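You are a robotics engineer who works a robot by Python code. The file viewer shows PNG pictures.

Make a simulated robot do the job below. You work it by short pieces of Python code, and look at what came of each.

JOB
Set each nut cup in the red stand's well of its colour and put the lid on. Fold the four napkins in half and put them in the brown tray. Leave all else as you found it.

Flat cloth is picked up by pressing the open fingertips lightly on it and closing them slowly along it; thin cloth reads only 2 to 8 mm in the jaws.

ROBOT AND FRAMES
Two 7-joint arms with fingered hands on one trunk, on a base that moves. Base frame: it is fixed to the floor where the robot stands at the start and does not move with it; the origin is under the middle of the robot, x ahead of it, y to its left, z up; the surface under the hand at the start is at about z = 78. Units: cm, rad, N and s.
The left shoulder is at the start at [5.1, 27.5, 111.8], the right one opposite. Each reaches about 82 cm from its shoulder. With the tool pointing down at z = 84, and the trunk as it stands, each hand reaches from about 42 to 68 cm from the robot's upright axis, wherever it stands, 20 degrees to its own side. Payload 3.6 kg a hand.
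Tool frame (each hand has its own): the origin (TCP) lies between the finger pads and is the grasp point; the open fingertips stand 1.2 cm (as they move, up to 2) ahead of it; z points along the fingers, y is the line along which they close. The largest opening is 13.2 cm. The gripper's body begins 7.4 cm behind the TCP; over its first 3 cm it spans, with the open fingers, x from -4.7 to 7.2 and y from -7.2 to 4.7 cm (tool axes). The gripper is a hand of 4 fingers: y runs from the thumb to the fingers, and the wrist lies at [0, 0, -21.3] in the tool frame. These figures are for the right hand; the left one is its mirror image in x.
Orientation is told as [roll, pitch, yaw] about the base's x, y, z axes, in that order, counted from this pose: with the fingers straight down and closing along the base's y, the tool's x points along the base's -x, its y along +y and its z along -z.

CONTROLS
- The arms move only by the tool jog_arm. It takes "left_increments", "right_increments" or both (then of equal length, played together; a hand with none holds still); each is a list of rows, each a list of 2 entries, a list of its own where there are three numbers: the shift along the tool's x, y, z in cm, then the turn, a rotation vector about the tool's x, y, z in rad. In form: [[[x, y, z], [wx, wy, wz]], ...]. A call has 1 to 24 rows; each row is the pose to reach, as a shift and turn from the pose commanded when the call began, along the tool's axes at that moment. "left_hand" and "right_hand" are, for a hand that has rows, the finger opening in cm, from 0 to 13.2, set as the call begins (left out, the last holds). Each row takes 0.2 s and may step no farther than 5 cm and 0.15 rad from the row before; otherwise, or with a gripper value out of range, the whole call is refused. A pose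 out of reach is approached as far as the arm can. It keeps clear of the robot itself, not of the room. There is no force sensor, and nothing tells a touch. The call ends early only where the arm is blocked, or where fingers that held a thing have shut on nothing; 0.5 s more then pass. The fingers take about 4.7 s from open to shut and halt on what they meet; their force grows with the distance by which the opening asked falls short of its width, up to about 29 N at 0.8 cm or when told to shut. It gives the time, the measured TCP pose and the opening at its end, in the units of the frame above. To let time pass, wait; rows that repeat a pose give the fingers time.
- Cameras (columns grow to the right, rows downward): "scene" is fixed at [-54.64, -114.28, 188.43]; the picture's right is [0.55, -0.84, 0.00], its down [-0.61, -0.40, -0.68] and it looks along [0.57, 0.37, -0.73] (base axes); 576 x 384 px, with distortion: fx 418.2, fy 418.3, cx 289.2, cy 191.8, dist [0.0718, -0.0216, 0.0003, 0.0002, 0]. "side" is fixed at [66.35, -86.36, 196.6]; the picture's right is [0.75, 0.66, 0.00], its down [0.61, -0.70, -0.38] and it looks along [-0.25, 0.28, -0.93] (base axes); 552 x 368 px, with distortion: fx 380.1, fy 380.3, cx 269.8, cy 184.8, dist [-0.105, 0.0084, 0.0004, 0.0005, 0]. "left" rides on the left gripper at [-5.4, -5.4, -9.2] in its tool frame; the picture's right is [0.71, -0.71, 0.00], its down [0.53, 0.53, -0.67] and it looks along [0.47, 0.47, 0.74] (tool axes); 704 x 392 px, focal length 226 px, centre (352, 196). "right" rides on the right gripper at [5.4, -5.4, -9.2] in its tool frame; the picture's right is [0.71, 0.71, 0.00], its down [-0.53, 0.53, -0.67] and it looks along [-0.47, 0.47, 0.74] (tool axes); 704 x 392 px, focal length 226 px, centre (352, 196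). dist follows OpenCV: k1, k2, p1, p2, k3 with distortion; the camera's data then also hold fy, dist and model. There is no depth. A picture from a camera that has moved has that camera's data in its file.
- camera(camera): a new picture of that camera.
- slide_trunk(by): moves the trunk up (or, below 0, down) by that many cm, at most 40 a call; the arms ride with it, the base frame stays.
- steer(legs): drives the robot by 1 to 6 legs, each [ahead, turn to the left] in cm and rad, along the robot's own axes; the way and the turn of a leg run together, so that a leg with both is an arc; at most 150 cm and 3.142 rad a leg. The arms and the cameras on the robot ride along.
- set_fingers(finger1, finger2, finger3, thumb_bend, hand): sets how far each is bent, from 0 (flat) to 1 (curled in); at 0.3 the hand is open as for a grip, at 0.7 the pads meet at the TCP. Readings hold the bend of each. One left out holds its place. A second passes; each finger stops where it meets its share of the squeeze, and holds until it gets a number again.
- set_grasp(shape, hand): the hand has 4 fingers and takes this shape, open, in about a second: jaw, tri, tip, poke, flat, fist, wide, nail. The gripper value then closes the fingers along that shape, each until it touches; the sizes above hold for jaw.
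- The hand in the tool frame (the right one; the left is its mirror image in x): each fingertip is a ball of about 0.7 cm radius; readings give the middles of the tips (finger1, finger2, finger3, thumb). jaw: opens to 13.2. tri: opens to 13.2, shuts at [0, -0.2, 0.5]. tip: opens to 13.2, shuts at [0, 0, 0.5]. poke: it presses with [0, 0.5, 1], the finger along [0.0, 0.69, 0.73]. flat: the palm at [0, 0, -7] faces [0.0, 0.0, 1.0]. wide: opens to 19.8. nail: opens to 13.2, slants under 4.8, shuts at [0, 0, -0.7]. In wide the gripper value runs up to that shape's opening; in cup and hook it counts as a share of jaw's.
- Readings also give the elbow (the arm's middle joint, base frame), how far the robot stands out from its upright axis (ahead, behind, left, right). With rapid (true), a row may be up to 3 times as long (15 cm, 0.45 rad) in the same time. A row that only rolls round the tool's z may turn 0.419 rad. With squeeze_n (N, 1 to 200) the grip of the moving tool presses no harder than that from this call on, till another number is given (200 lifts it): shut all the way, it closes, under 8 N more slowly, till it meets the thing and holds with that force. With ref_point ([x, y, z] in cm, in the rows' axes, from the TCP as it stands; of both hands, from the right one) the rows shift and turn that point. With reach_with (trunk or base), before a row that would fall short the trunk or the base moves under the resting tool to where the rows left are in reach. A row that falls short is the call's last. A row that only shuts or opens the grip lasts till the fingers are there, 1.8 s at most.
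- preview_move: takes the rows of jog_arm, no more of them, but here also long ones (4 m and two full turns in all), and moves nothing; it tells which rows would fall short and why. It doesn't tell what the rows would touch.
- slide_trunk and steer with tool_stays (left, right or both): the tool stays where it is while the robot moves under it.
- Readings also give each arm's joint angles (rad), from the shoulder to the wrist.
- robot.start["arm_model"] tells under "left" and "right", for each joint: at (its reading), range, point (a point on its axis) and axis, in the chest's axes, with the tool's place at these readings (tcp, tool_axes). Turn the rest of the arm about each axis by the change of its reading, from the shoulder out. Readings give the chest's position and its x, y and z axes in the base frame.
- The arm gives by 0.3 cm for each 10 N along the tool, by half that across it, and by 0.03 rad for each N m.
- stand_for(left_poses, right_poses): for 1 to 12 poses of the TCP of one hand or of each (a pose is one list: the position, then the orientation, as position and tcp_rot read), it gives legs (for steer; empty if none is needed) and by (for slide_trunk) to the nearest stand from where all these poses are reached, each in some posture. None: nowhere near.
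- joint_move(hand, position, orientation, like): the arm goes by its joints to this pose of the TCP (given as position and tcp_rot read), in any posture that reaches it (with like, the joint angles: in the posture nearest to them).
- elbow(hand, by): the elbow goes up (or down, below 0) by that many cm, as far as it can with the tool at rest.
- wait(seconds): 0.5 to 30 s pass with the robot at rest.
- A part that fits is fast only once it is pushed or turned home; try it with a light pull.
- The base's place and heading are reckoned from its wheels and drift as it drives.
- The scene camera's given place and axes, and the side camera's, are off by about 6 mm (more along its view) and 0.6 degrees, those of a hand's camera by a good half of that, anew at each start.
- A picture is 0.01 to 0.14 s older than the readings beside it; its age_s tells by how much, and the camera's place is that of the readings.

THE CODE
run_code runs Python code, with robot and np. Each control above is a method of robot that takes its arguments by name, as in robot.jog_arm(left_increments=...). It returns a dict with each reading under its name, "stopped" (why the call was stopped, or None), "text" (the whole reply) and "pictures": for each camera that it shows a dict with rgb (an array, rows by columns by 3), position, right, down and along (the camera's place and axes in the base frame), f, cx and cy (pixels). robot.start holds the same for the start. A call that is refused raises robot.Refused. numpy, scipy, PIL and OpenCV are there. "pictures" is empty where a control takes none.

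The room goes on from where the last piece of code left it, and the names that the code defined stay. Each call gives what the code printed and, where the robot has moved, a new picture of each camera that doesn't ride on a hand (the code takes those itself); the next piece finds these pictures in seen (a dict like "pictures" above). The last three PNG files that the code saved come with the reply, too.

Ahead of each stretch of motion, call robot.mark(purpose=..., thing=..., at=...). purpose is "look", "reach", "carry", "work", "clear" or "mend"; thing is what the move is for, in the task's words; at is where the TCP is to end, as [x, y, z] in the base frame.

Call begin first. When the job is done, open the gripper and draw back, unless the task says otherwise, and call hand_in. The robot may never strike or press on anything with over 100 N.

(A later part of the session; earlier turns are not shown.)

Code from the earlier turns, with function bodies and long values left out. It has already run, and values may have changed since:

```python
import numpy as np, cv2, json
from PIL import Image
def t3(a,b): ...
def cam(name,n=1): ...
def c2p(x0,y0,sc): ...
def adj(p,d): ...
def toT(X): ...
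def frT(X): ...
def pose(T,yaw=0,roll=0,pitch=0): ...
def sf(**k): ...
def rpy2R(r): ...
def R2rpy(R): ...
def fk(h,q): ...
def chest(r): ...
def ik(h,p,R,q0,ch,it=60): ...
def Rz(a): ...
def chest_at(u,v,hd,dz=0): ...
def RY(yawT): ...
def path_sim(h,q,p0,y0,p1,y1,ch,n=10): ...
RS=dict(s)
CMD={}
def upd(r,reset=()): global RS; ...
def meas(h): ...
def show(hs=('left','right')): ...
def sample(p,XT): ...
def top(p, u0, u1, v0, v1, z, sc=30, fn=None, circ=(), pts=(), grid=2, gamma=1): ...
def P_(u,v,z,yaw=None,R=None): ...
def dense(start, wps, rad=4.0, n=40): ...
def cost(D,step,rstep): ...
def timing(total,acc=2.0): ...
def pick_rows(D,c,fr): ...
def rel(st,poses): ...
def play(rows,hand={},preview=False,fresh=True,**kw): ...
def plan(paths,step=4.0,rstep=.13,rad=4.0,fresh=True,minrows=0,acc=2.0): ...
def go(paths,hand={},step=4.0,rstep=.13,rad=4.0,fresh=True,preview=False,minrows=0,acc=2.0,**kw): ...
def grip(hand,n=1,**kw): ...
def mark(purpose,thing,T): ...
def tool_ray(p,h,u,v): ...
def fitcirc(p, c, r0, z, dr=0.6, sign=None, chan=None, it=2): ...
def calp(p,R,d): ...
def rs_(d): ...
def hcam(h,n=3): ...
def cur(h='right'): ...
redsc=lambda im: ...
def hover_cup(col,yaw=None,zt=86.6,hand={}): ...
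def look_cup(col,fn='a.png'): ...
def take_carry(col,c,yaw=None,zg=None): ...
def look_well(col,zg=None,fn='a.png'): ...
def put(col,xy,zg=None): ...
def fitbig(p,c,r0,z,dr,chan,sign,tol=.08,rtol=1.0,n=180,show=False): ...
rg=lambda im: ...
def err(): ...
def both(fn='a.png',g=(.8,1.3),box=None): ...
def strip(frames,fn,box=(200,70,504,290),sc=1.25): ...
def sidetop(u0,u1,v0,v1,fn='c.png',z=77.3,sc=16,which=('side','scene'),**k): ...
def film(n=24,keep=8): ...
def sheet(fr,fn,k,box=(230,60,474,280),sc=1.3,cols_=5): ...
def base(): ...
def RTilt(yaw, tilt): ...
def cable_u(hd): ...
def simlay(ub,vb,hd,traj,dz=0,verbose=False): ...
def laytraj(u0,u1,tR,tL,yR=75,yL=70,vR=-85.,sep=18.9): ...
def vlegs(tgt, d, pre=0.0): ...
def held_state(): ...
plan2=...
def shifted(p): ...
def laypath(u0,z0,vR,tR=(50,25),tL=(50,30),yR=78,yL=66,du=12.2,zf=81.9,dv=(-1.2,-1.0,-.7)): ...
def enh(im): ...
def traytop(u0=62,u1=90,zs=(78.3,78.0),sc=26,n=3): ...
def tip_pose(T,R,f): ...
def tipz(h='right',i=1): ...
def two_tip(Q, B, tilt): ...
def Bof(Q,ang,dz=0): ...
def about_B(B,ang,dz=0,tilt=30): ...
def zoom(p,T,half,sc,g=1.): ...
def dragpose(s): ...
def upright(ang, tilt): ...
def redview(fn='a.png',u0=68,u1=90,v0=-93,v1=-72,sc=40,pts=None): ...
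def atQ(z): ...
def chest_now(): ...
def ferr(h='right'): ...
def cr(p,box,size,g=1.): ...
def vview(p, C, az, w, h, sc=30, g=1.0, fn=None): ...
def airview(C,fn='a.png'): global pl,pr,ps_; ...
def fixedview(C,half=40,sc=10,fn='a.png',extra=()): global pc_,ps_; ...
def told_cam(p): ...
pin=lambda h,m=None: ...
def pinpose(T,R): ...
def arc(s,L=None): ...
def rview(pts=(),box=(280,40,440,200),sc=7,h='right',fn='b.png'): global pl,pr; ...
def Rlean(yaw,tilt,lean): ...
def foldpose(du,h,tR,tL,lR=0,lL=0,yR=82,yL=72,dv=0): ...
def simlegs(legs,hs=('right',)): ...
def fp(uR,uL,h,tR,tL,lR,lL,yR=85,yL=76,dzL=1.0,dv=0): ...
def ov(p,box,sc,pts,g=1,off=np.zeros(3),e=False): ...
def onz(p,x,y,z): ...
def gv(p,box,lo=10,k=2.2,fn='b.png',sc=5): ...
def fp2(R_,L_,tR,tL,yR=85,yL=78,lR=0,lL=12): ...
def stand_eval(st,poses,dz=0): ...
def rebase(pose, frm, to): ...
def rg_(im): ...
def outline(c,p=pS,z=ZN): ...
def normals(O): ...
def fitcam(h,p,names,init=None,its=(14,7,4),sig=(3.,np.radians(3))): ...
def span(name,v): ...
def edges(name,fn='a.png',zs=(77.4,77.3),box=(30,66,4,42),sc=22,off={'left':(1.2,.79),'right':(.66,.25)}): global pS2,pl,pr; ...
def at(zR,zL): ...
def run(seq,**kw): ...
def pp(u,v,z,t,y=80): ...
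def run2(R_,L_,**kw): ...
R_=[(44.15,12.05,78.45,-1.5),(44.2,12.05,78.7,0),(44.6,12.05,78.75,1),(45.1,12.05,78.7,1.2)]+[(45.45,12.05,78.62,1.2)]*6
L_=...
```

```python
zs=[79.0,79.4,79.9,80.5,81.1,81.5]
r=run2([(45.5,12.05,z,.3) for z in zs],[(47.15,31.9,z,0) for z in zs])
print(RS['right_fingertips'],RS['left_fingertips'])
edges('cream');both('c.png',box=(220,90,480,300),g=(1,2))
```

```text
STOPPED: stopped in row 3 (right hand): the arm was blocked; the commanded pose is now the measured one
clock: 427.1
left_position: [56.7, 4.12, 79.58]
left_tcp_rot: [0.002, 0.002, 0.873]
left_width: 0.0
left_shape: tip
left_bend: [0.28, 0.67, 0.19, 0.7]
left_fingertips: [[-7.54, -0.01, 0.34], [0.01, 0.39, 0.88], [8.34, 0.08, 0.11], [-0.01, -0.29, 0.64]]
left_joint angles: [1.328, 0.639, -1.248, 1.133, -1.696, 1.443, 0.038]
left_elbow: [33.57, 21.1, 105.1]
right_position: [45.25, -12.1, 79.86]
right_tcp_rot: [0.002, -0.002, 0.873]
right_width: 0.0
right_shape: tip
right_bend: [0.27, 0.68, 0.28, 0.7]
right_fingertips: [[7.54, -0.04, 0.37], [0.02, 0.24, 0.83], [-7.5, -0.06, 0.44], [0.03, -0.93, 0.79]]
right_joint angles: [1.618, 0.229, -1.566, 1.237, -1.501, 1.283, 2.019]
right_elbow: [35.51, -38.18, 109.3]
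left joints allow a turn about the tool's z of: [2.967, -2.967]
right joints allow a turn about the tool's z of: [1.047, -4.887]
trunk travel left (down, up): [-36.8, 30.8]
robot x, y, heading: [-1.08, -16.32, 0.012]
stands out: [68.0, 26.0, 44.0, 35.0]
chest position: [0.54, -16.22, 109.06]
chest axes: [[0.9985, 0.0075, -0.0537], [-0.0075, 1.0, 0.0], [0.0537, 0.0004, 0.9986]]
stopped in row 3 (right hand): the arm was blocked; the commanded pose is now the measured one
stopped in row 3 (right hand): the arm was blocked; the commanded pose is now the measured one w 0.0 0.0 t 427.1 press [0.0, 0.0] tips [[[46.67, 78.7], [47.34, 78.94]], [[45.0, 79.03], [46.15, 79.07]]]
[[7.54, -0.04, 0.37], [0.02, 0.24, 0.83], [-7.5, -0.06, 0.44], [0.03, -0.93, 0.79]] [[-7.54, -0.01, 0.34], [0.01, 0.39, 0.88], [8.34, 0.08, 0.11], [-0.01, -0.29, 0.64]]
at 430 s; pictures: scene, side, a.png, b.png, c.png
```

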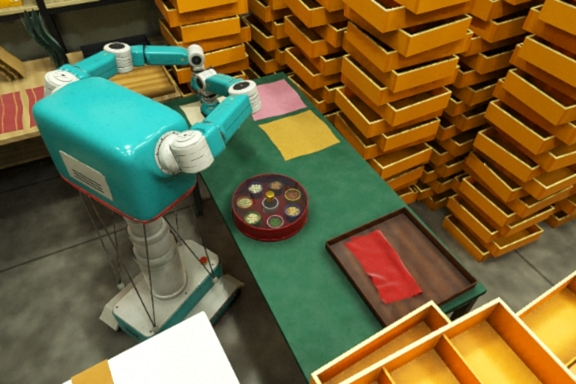

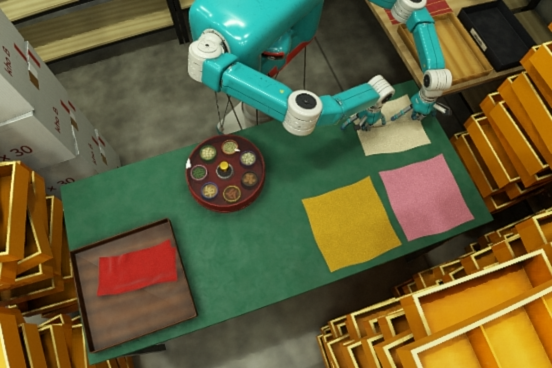

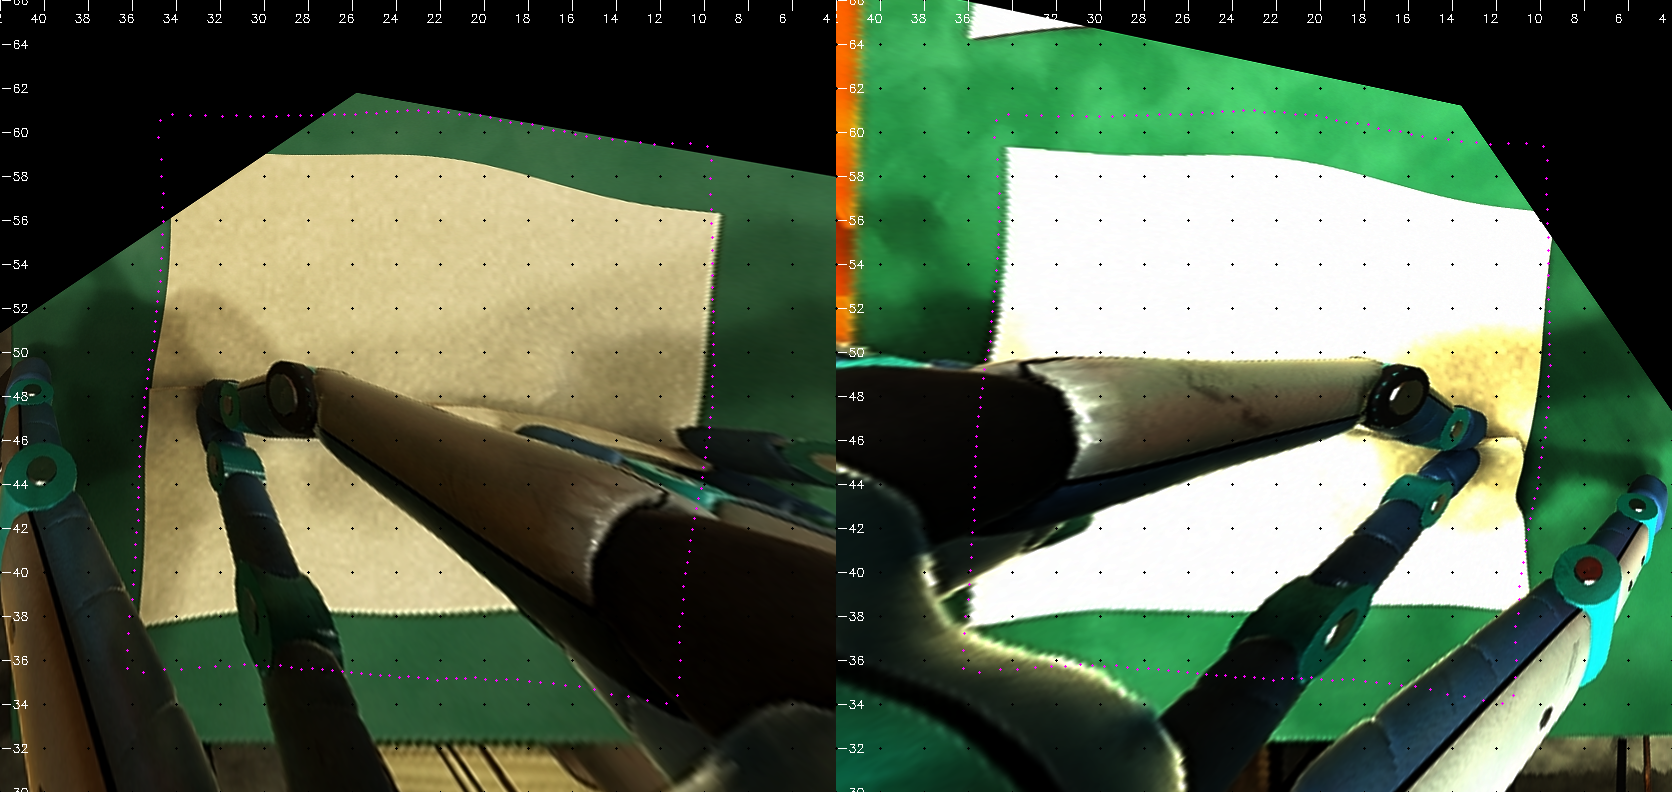

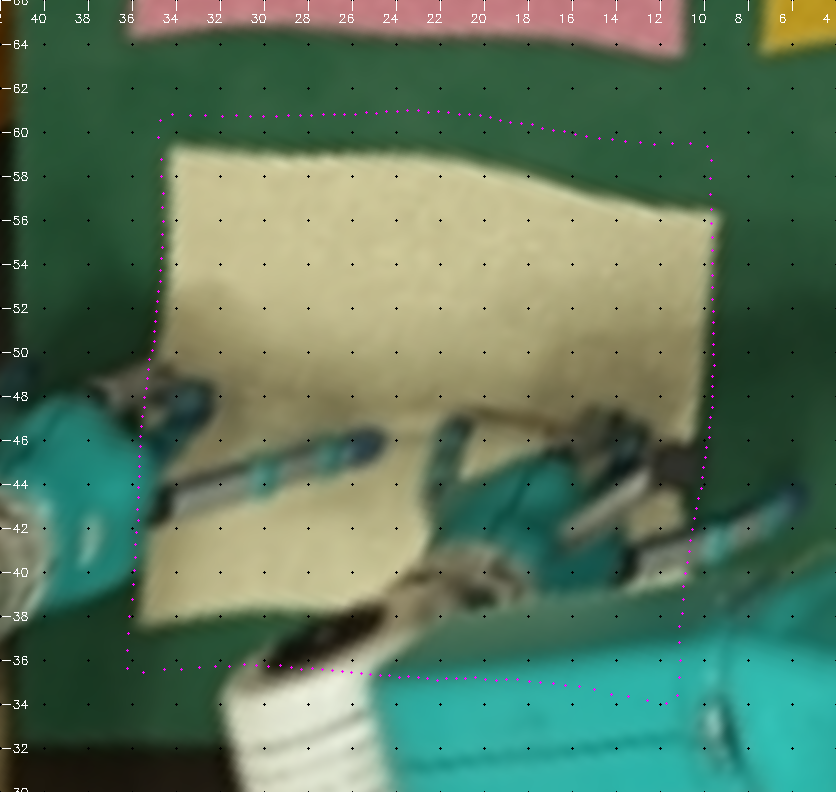

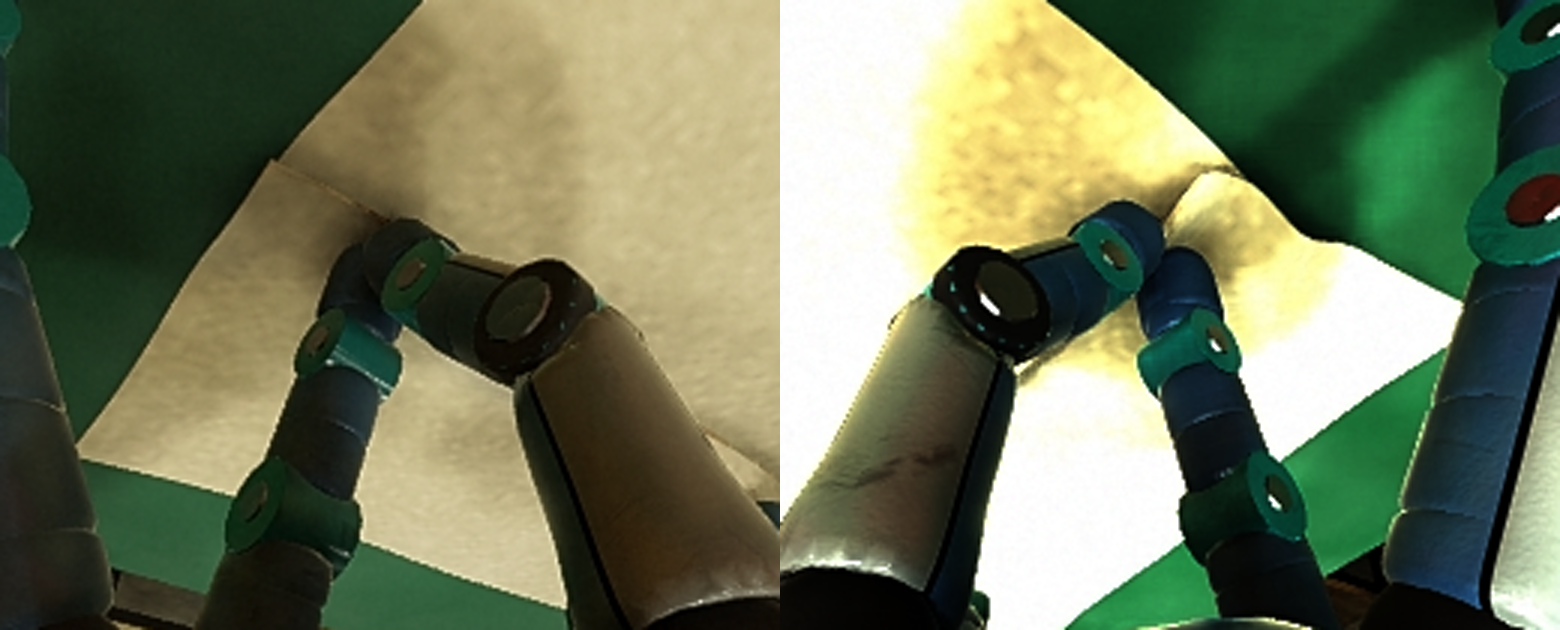

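```python
show();ferr('left');ferr('right')
rows={'right':[pp(45.5,12.05,z,.3) for z in(80,81,82)],'left':[pp(47.1,31.9,z,0) for z in(80,81,82)]}
r=robot.preview_move(**{h+'_increments':rel(CMD[h],rows[h]) for h in rows});print(r['text'])
both('a.png',g=(1,1.5))
p1_=cam('side',2);p2_=cam('scene',2)
Image.fromarray(np.hstack([cr(p1_,(170,0,490,200),(1120,700),.8),cr(p2_,(90,0,310,200),(770,700),.8)])).save('b.png')
```

```text
t 427.1 base [  7.22 -14.68] 30.7 chest [0.54, -16.22, 109.06] [0.9985, 0.0075, -0.0537]
left [47.06 31.9  79.58] [ 0.11  0.11 79.99] w 0.0 elbow [ 18.54  35.05 105.1 ] q [1.328, 0.639, -1.248, 1.133, -1.696, 1.443, 0.038]
right [45.24 12.13 79.86] [ 0.11 -0.11 79.99] w 0.0 elbow [ 49.84 -15.33 109.3 ] q [1.618, 0.229, -1.566, 1.237, -1.501, 1.283, 2.019]
tips [[48.38, 39.32, 79.22], [46.67, 31.95, 78.7], [45.53, 23.7, 79.49], [47.34, 31.85, 78.94]] err [0. 0. 0.] [0. 0. 0.]
tips [[43.97, 4.69, 79.47], [45.0, 12.15, 79.03], [46.6, 19.5, 79.43], [46.15, 11.94, 79.07]] err [0. 0. 0.] [0. 0. 0.]
every row is in reach
left fingertips at the last pose, as now bent (base frame): [[61.6, 9.8, 82.1], [56.5, 4.3, 81.6], [51.4, -2.3, 82.4], [57.0, 3.9, 81.9]]
right fingertips at the last pose, as now bent (base frame): [[40.6, -18.1, 82.0], [45.3, -12.2, 81.6], [50.3, -6.6, 82.0], [46.2, -13.0, 81.6]]
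at 434 s; pictures: scene, side, a.png, b.png
```

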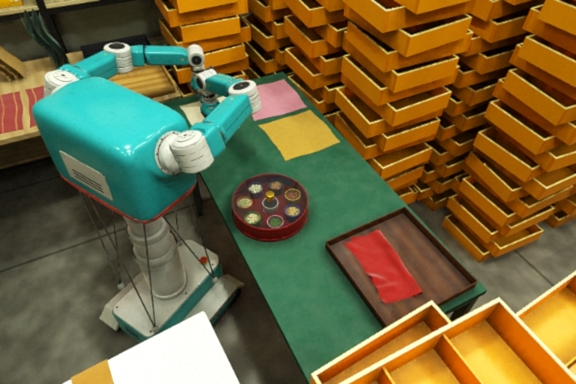

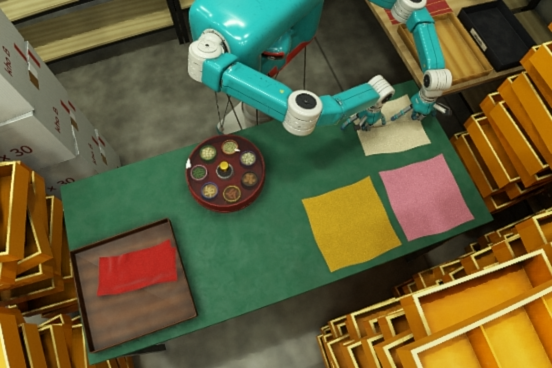

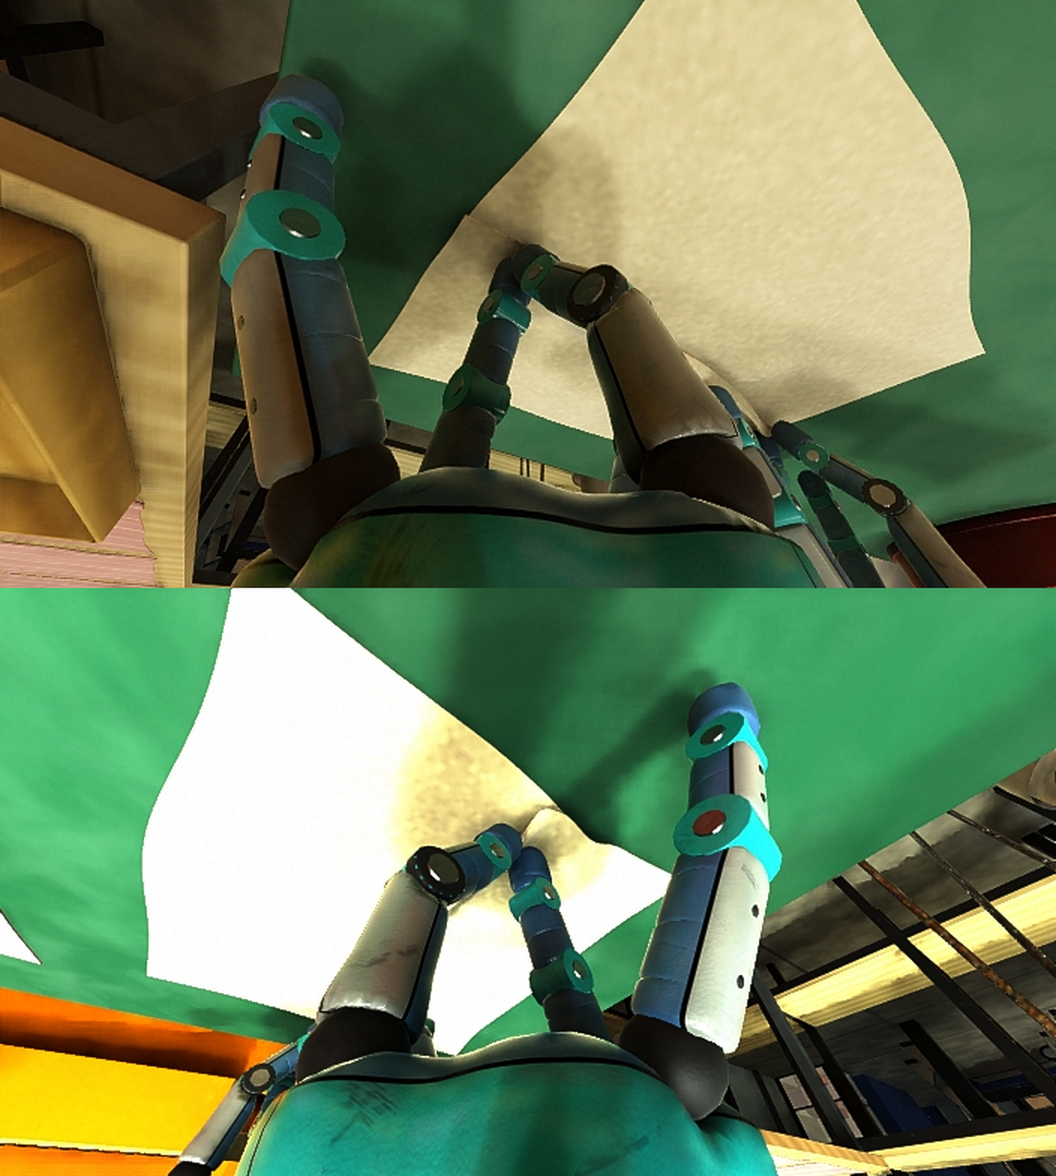

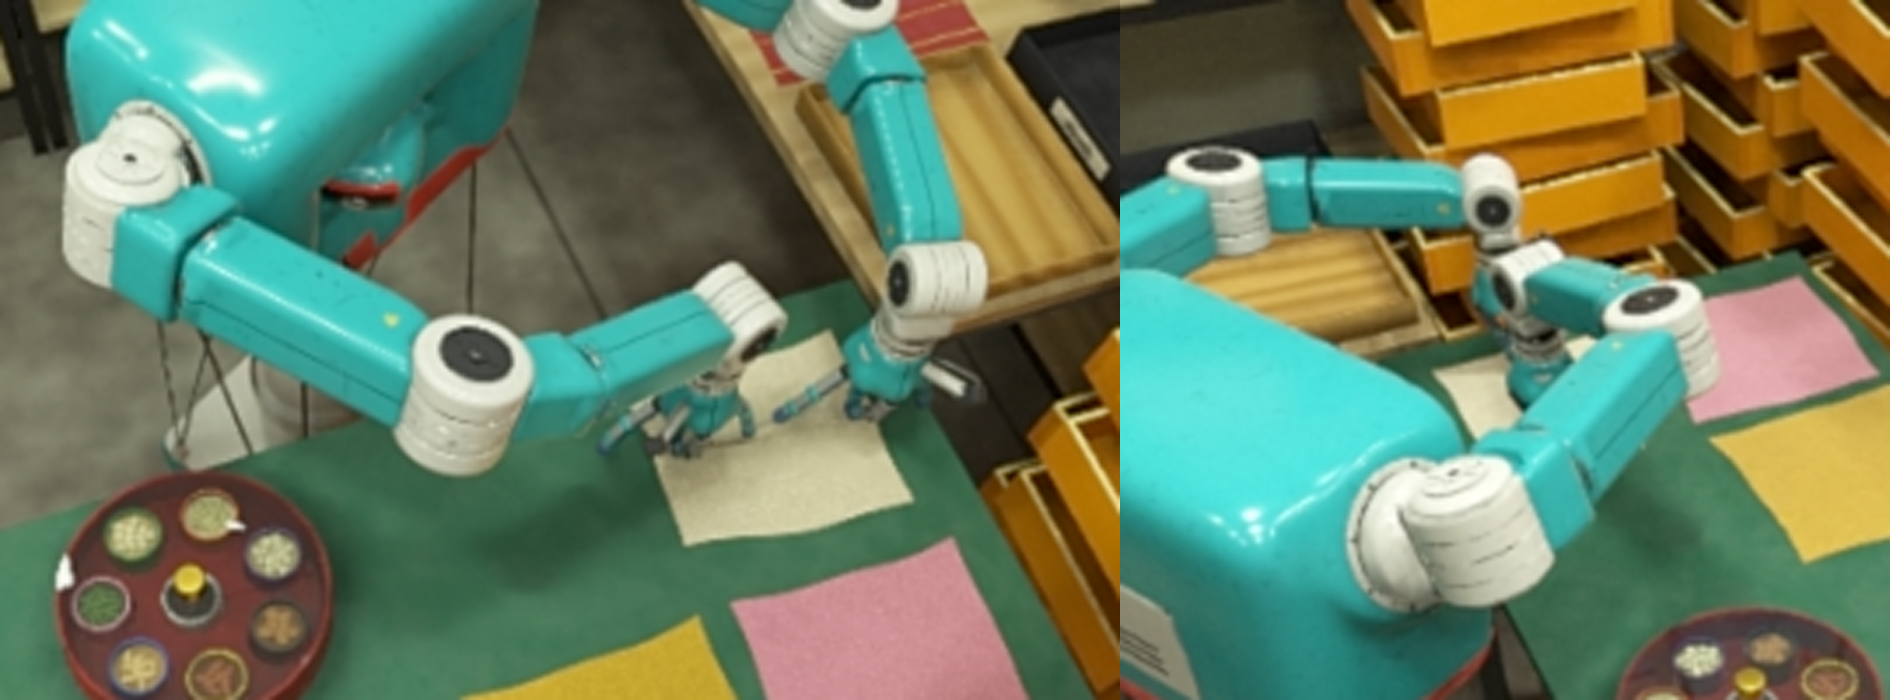

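```python
zs=[80.1,81,81.8]
r=run2([(45.4,12.05,z,.3) for z in zs],[(47.1,31.9,z,0) for z in zs])
print(RS['right_fingertips'],RS['left_fingertips'])
edges('cream');both('c.png',box=(220,90,480,300),g=(1,2))
```

```text
None w 0.0 0.0 t 436.9 press [-0.03, -0.06] tips [[[46.57, 81.42], [47.67, 81.84]], [[45.18, 81.41], [46.33, 81.46]]]
[[7.54, -0.04, 0.37], [0.02, 0.24, 0.83], [-7.5, -0.06, 0.44], [0.03, -0.93, 0.79]] [[-8.51, -0.01, -0.09], [-0.02, 0.62, 0.85], [8.87, -0.06, -0.35], [0.02, -0.5, 0.43]]
at 437 s; pictures: scene, side, a.png, b.png, c.png
```

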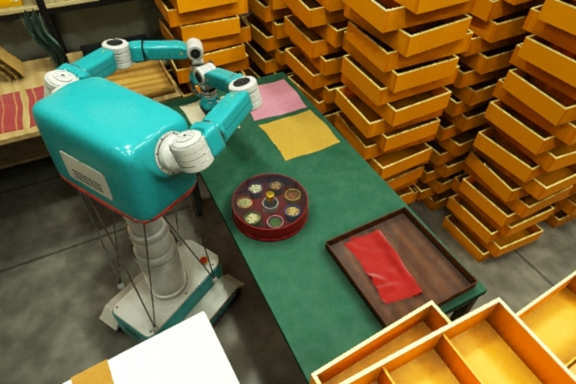

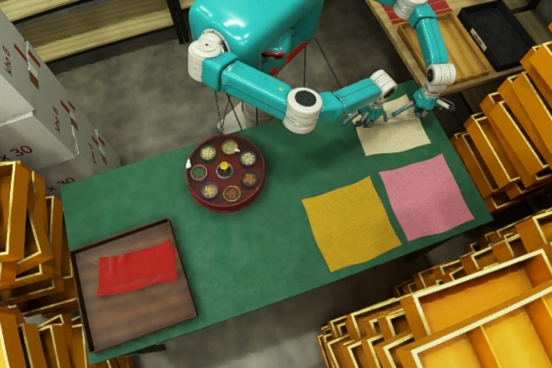

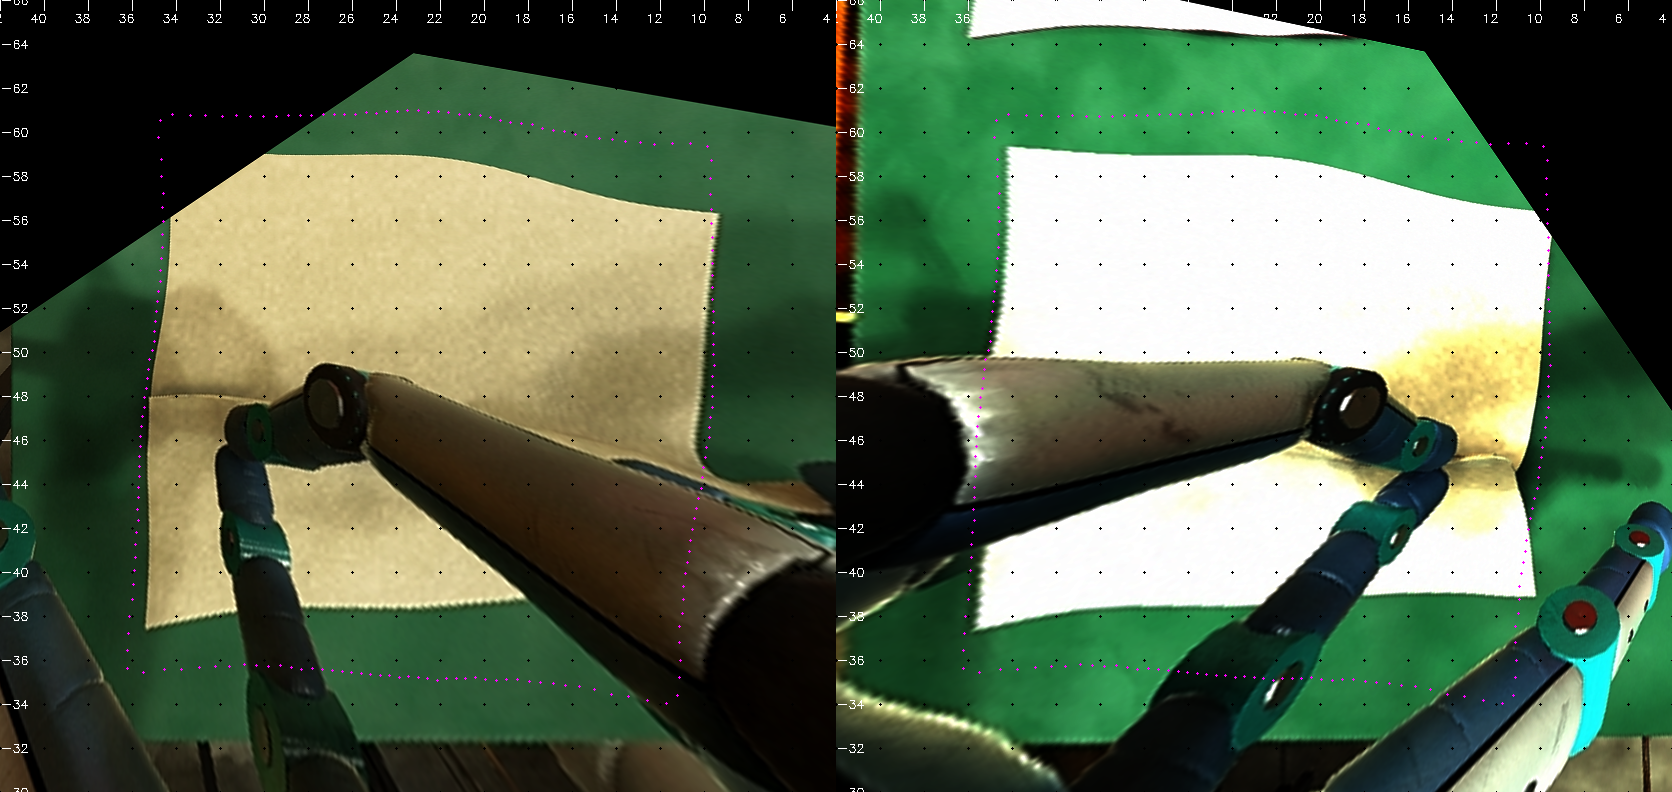

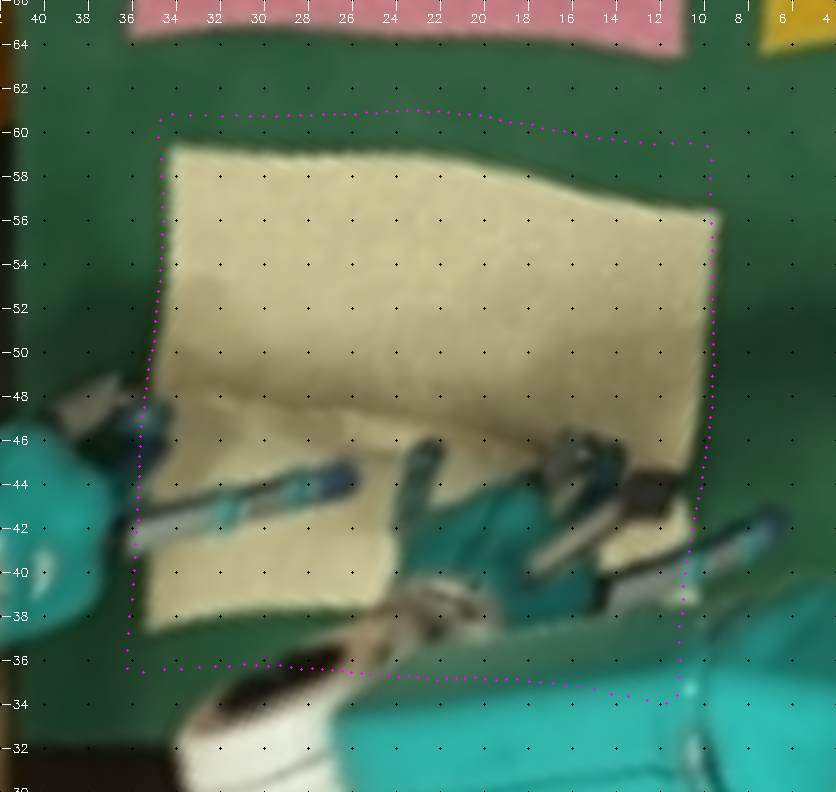

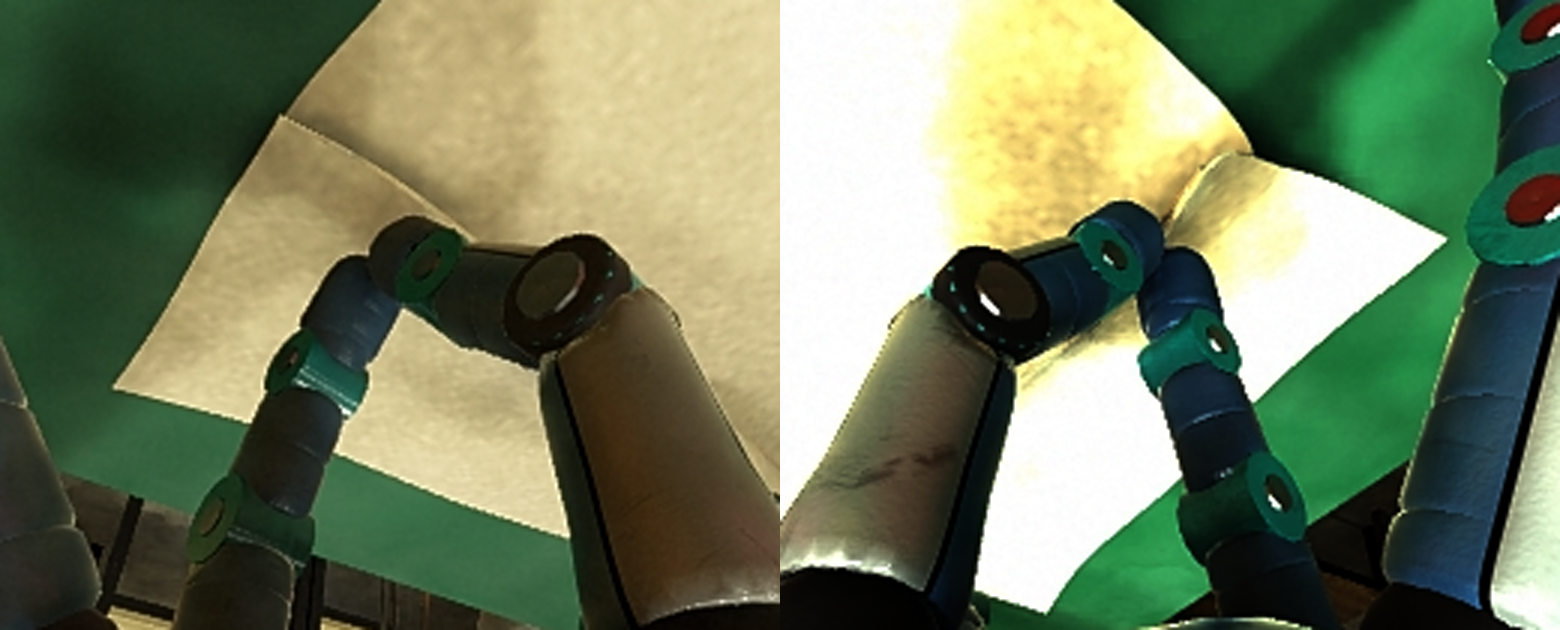

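```python
mark('mend','cream napkin: take it by its near corners',[40,12.5,80.5])
r=run2([(46.0,12.05,81.0,.3),(46.3,12.05,80.6,.3)],[(46.5,31.9,81.8,0),(45.5,31.9,81.8,0)],hand={'left':3.7})
r=grip({'right':3.7});print(r['stopped'],RS['right_width'],RS['left_width'])
W={'right':[pp(45.5,12.1,83,.5),pp(42,12.3,82.8,.8),pp(40,12.4,80.6,1)],'left':[pp(43,32,82,0),pp(40.5,32,81.8,0),pp(38.5,32,80.6,0)]}
rows=plan2(W,step=2,rad=2,fresh=True,acc=2)
r=play(rows,preview=True)
if 'every row' in r['text']:
    r=play(rows);print(r['stopped']);show()
    edges('cream',box=(28,64,4,42));both('c.png',box=(220,90,480,300),g=(1,2))
```

```text
None w 3.74 0.0 t 437.9 press [0.01, -0.09] tips [[[42.99, 81.71], [48.13, 81.82]], [[46.14, 80.18], [47.29, 80.23]]]
None 3.81 3.64
every row is in reach
None
t 440.9 base [  7.22 -14.68] 30.7 chest [0.56, -16.22, 109.07] [0.9985, 0.0074, -0.0539]
left [38.52 31.96 81.12] [-0.11 -0.4  79.99] w 3.64 elbow [ 11.01  40.38 106.29] q [1.243, 0.925, -1.225, 1.616, -1.702, 1.452, 0.23]
right [39.97 12.38 81.13] [-0.92 -0.23 80.05] w 3.77 elbow [ 48.68 -13.97 110.49] q [1.67, 0.183, -1.562, 1.351, -1.513, 1.292, 2.189]
at 441 s; pictures: scene, side, a.png, b.png, c.png
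```

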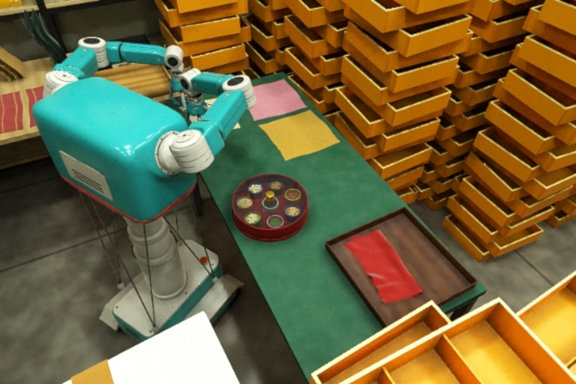

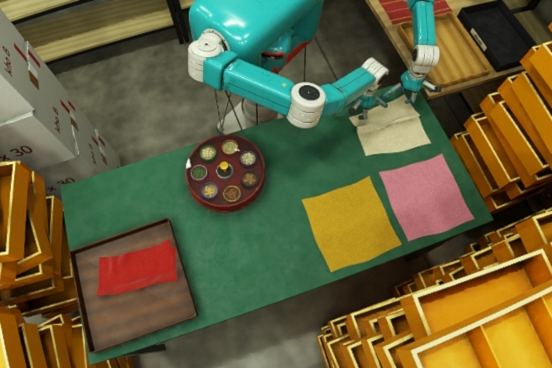

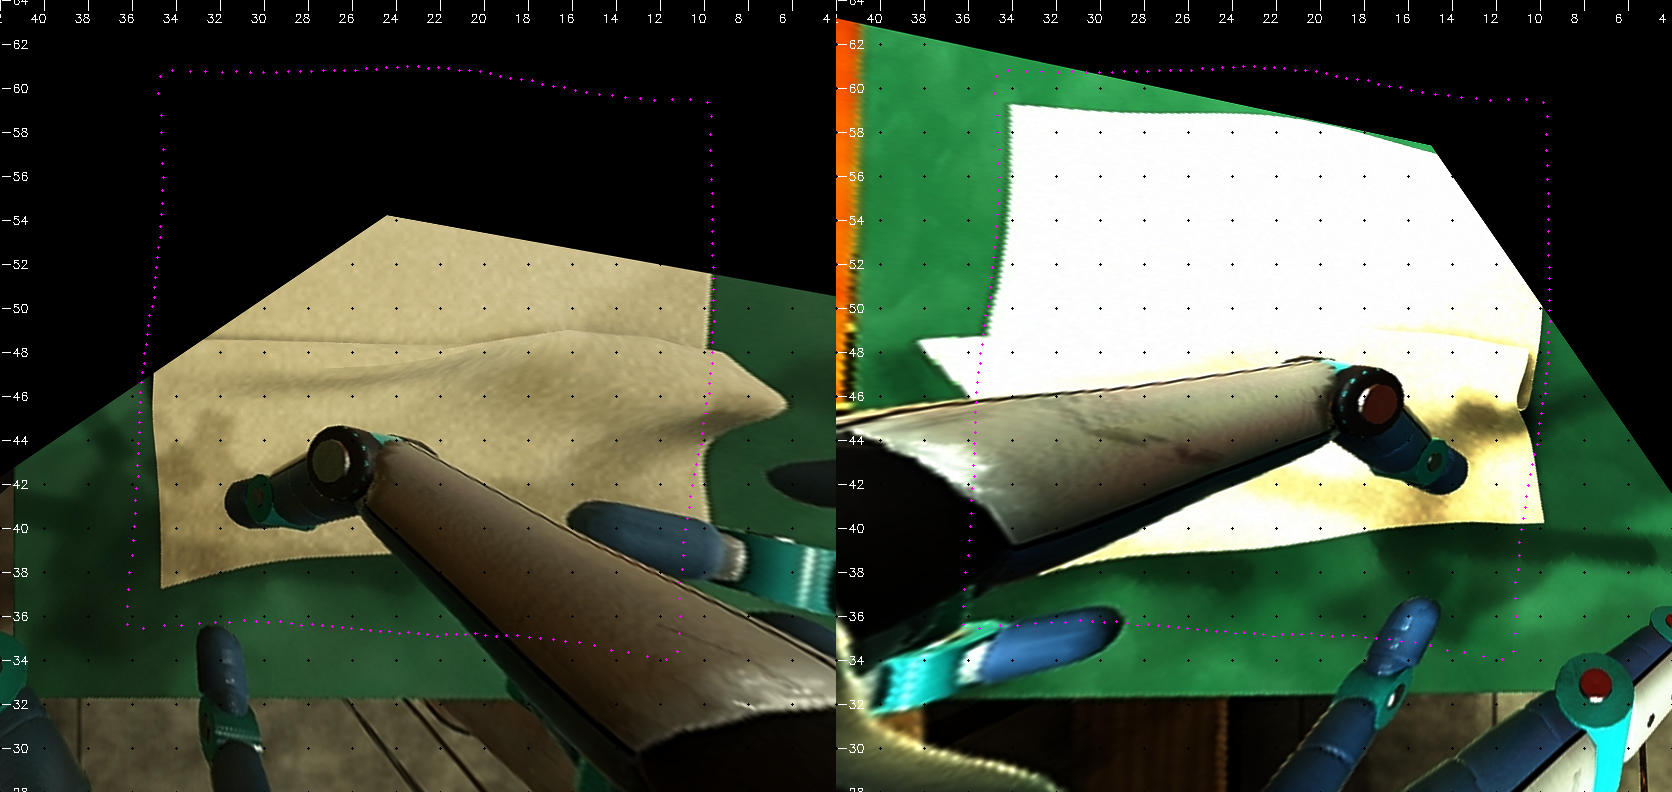

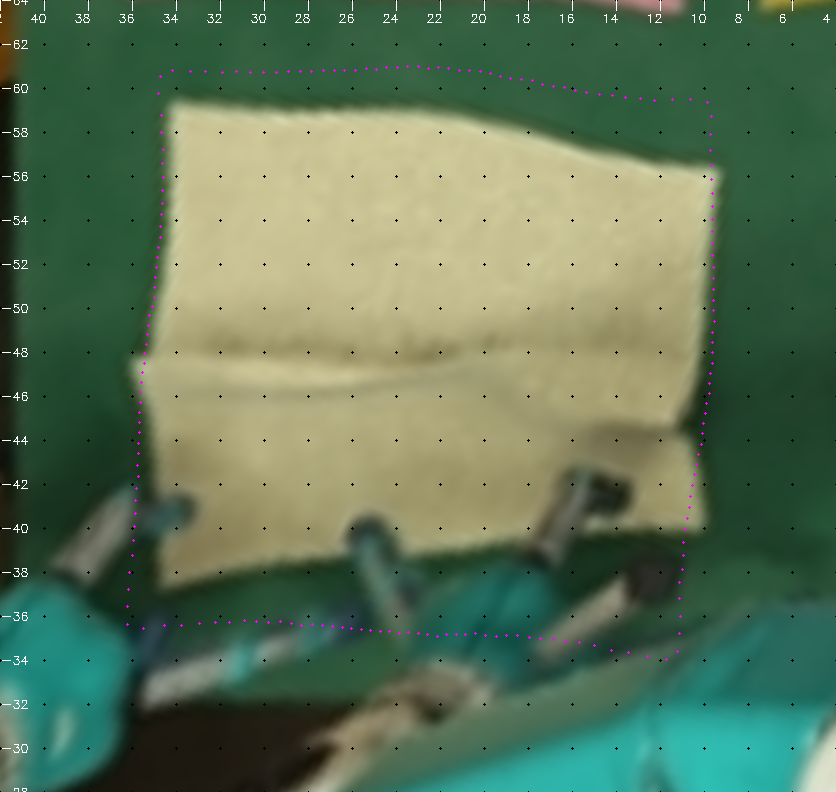

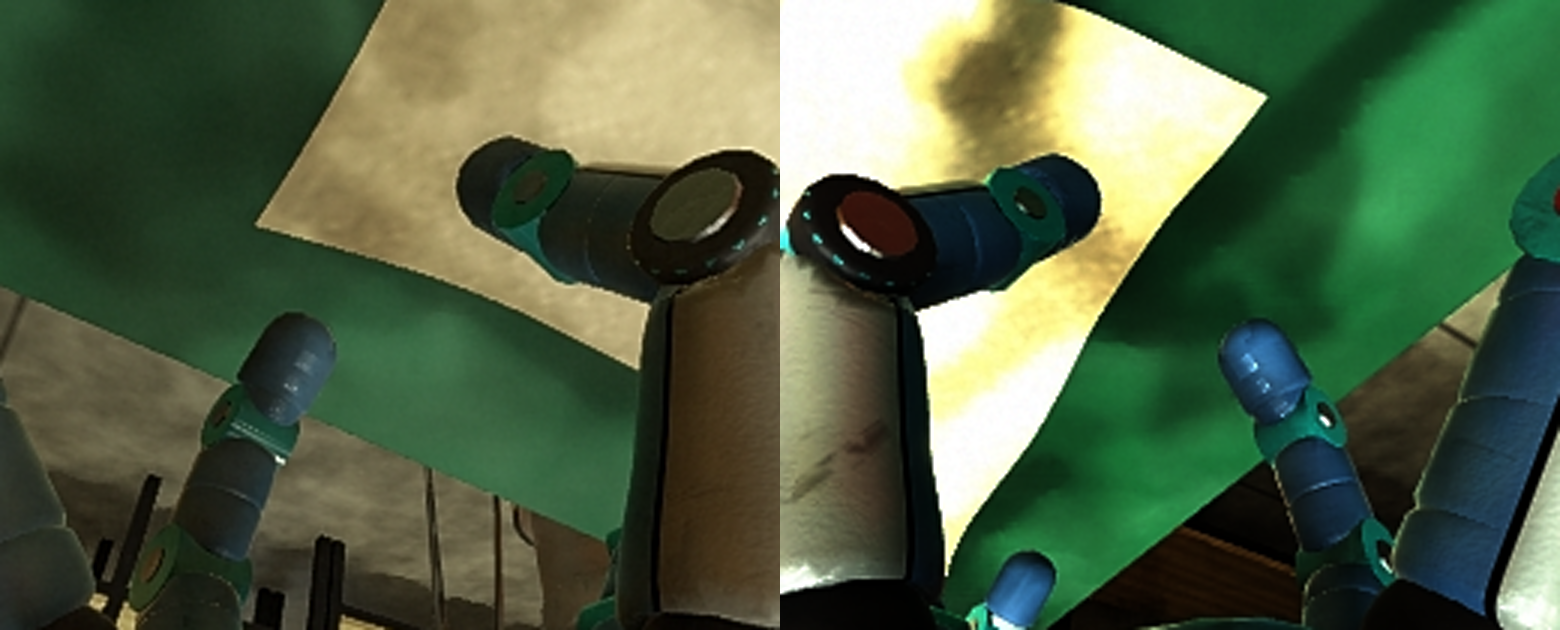

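```python
uR=(39.5+44.15)/2-.66;uL=(37.15+42.05)/2-1.2;vR_=12.2-.25;vL_=32.4-.79
r=run2([(uR-.6,vR_+.2,80,1.5),(uR,vR_,79.1,1.8),(uR,vR_,78.5,1.8),(uR,vR_,78.17,1.8)],[(uL,vL_+.2,80,.5),(uL,vL_,79.1,.8),(uL,vL_,78.5,.8),(uL,vL_,78.2,.8)],hand={'right':3.3})
edges('cream',box=(28,64,4,42));both('c.png',box=(220,90,480,300),g=(1,2))
```

```text
None w 3.71 3.26 t 442.2 press [0.24, 0.07] tips [[[35.89, 78.36], [40.8, 78.46]], [[38.97, 78.19], [43.3, 78.31]]]
at 442 s; pictures: scene, side, a.png, b.png, c.png
```

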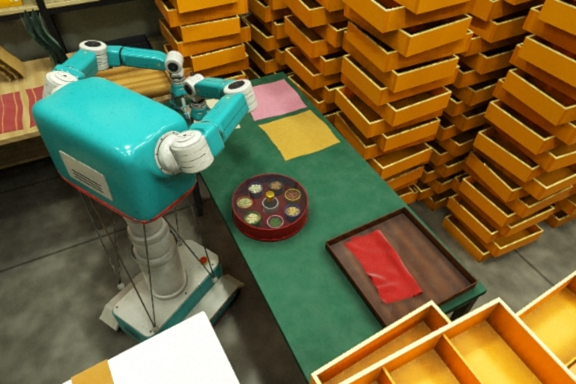

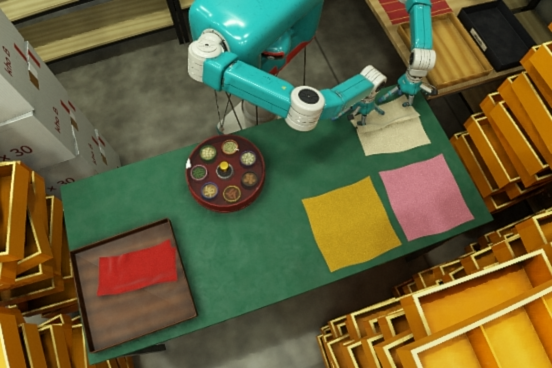

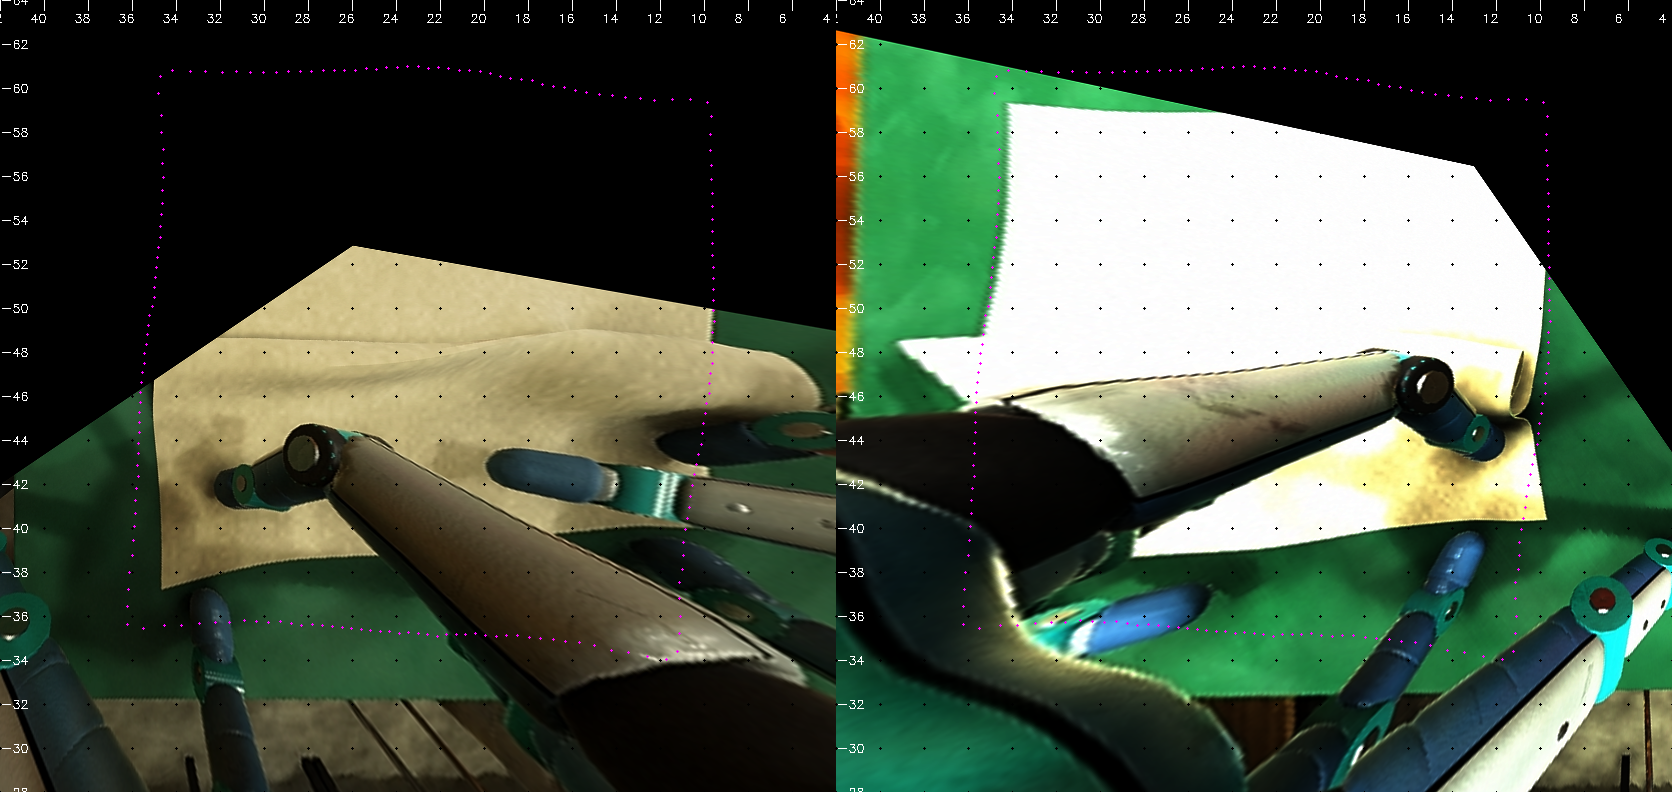

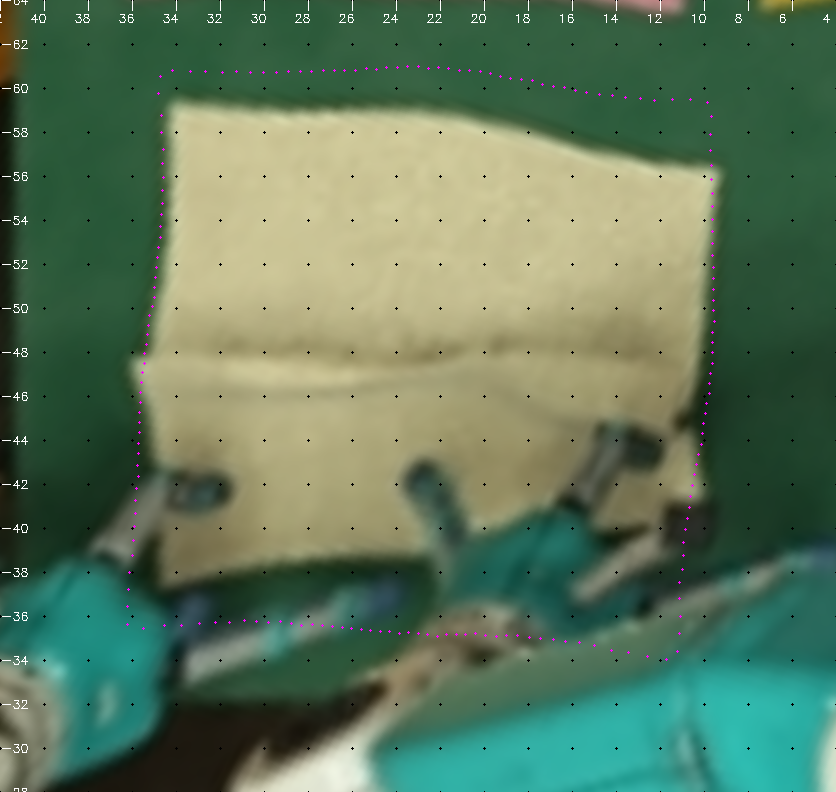

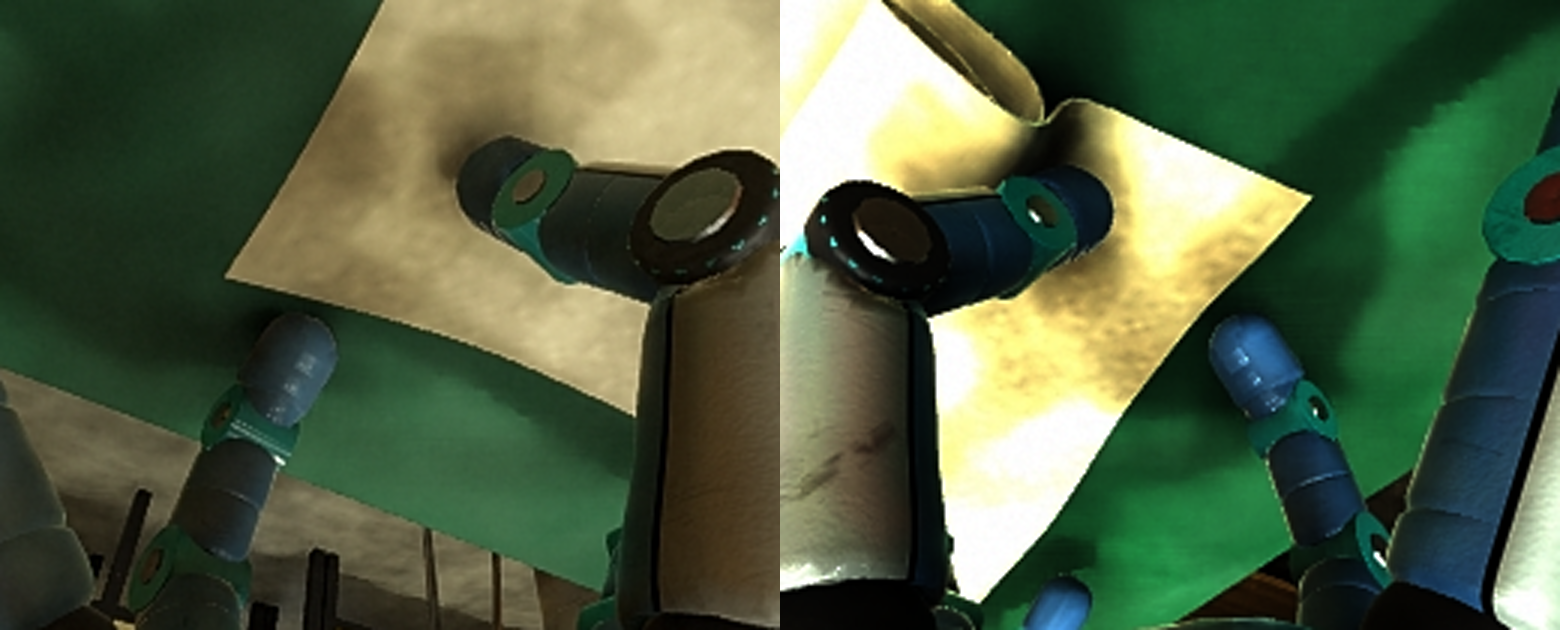

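```python
r=run2([(uR,vR_,78.07,1.8)]*2,[(uL,vL_,78.22,.8)]*2,hand={'left':0,'right':0},squeeze_n=14)
print(RS['right_fingertips'],RS['left_fingertips'])
edges('cream',box=(28,64,4,42));both('c.png',box=(220,90,480,300),g=(1,2))
```

```text
None w 2.38 1.77 t 443.1 press [0.3, 0.3] tips [[[36.05, 78.44], [39.83, 78.54]], [[39.1, 78.29], [42.37, 78.31]]]
[[9.18, 0.06, -0.6], [0.04, 1.88, 0.53], [-9.16, 0.08, -0.63], [-0.01, -1.43, 0.59]] [[-9.56, 0.0, -1.0], [0.02, 2.25, 0.55], [9.39, -0.01, -0.75], [0.02, -1.59, 0.5]]
at 446 s; pictures: scene, side, a.png, b.png, c.png
```

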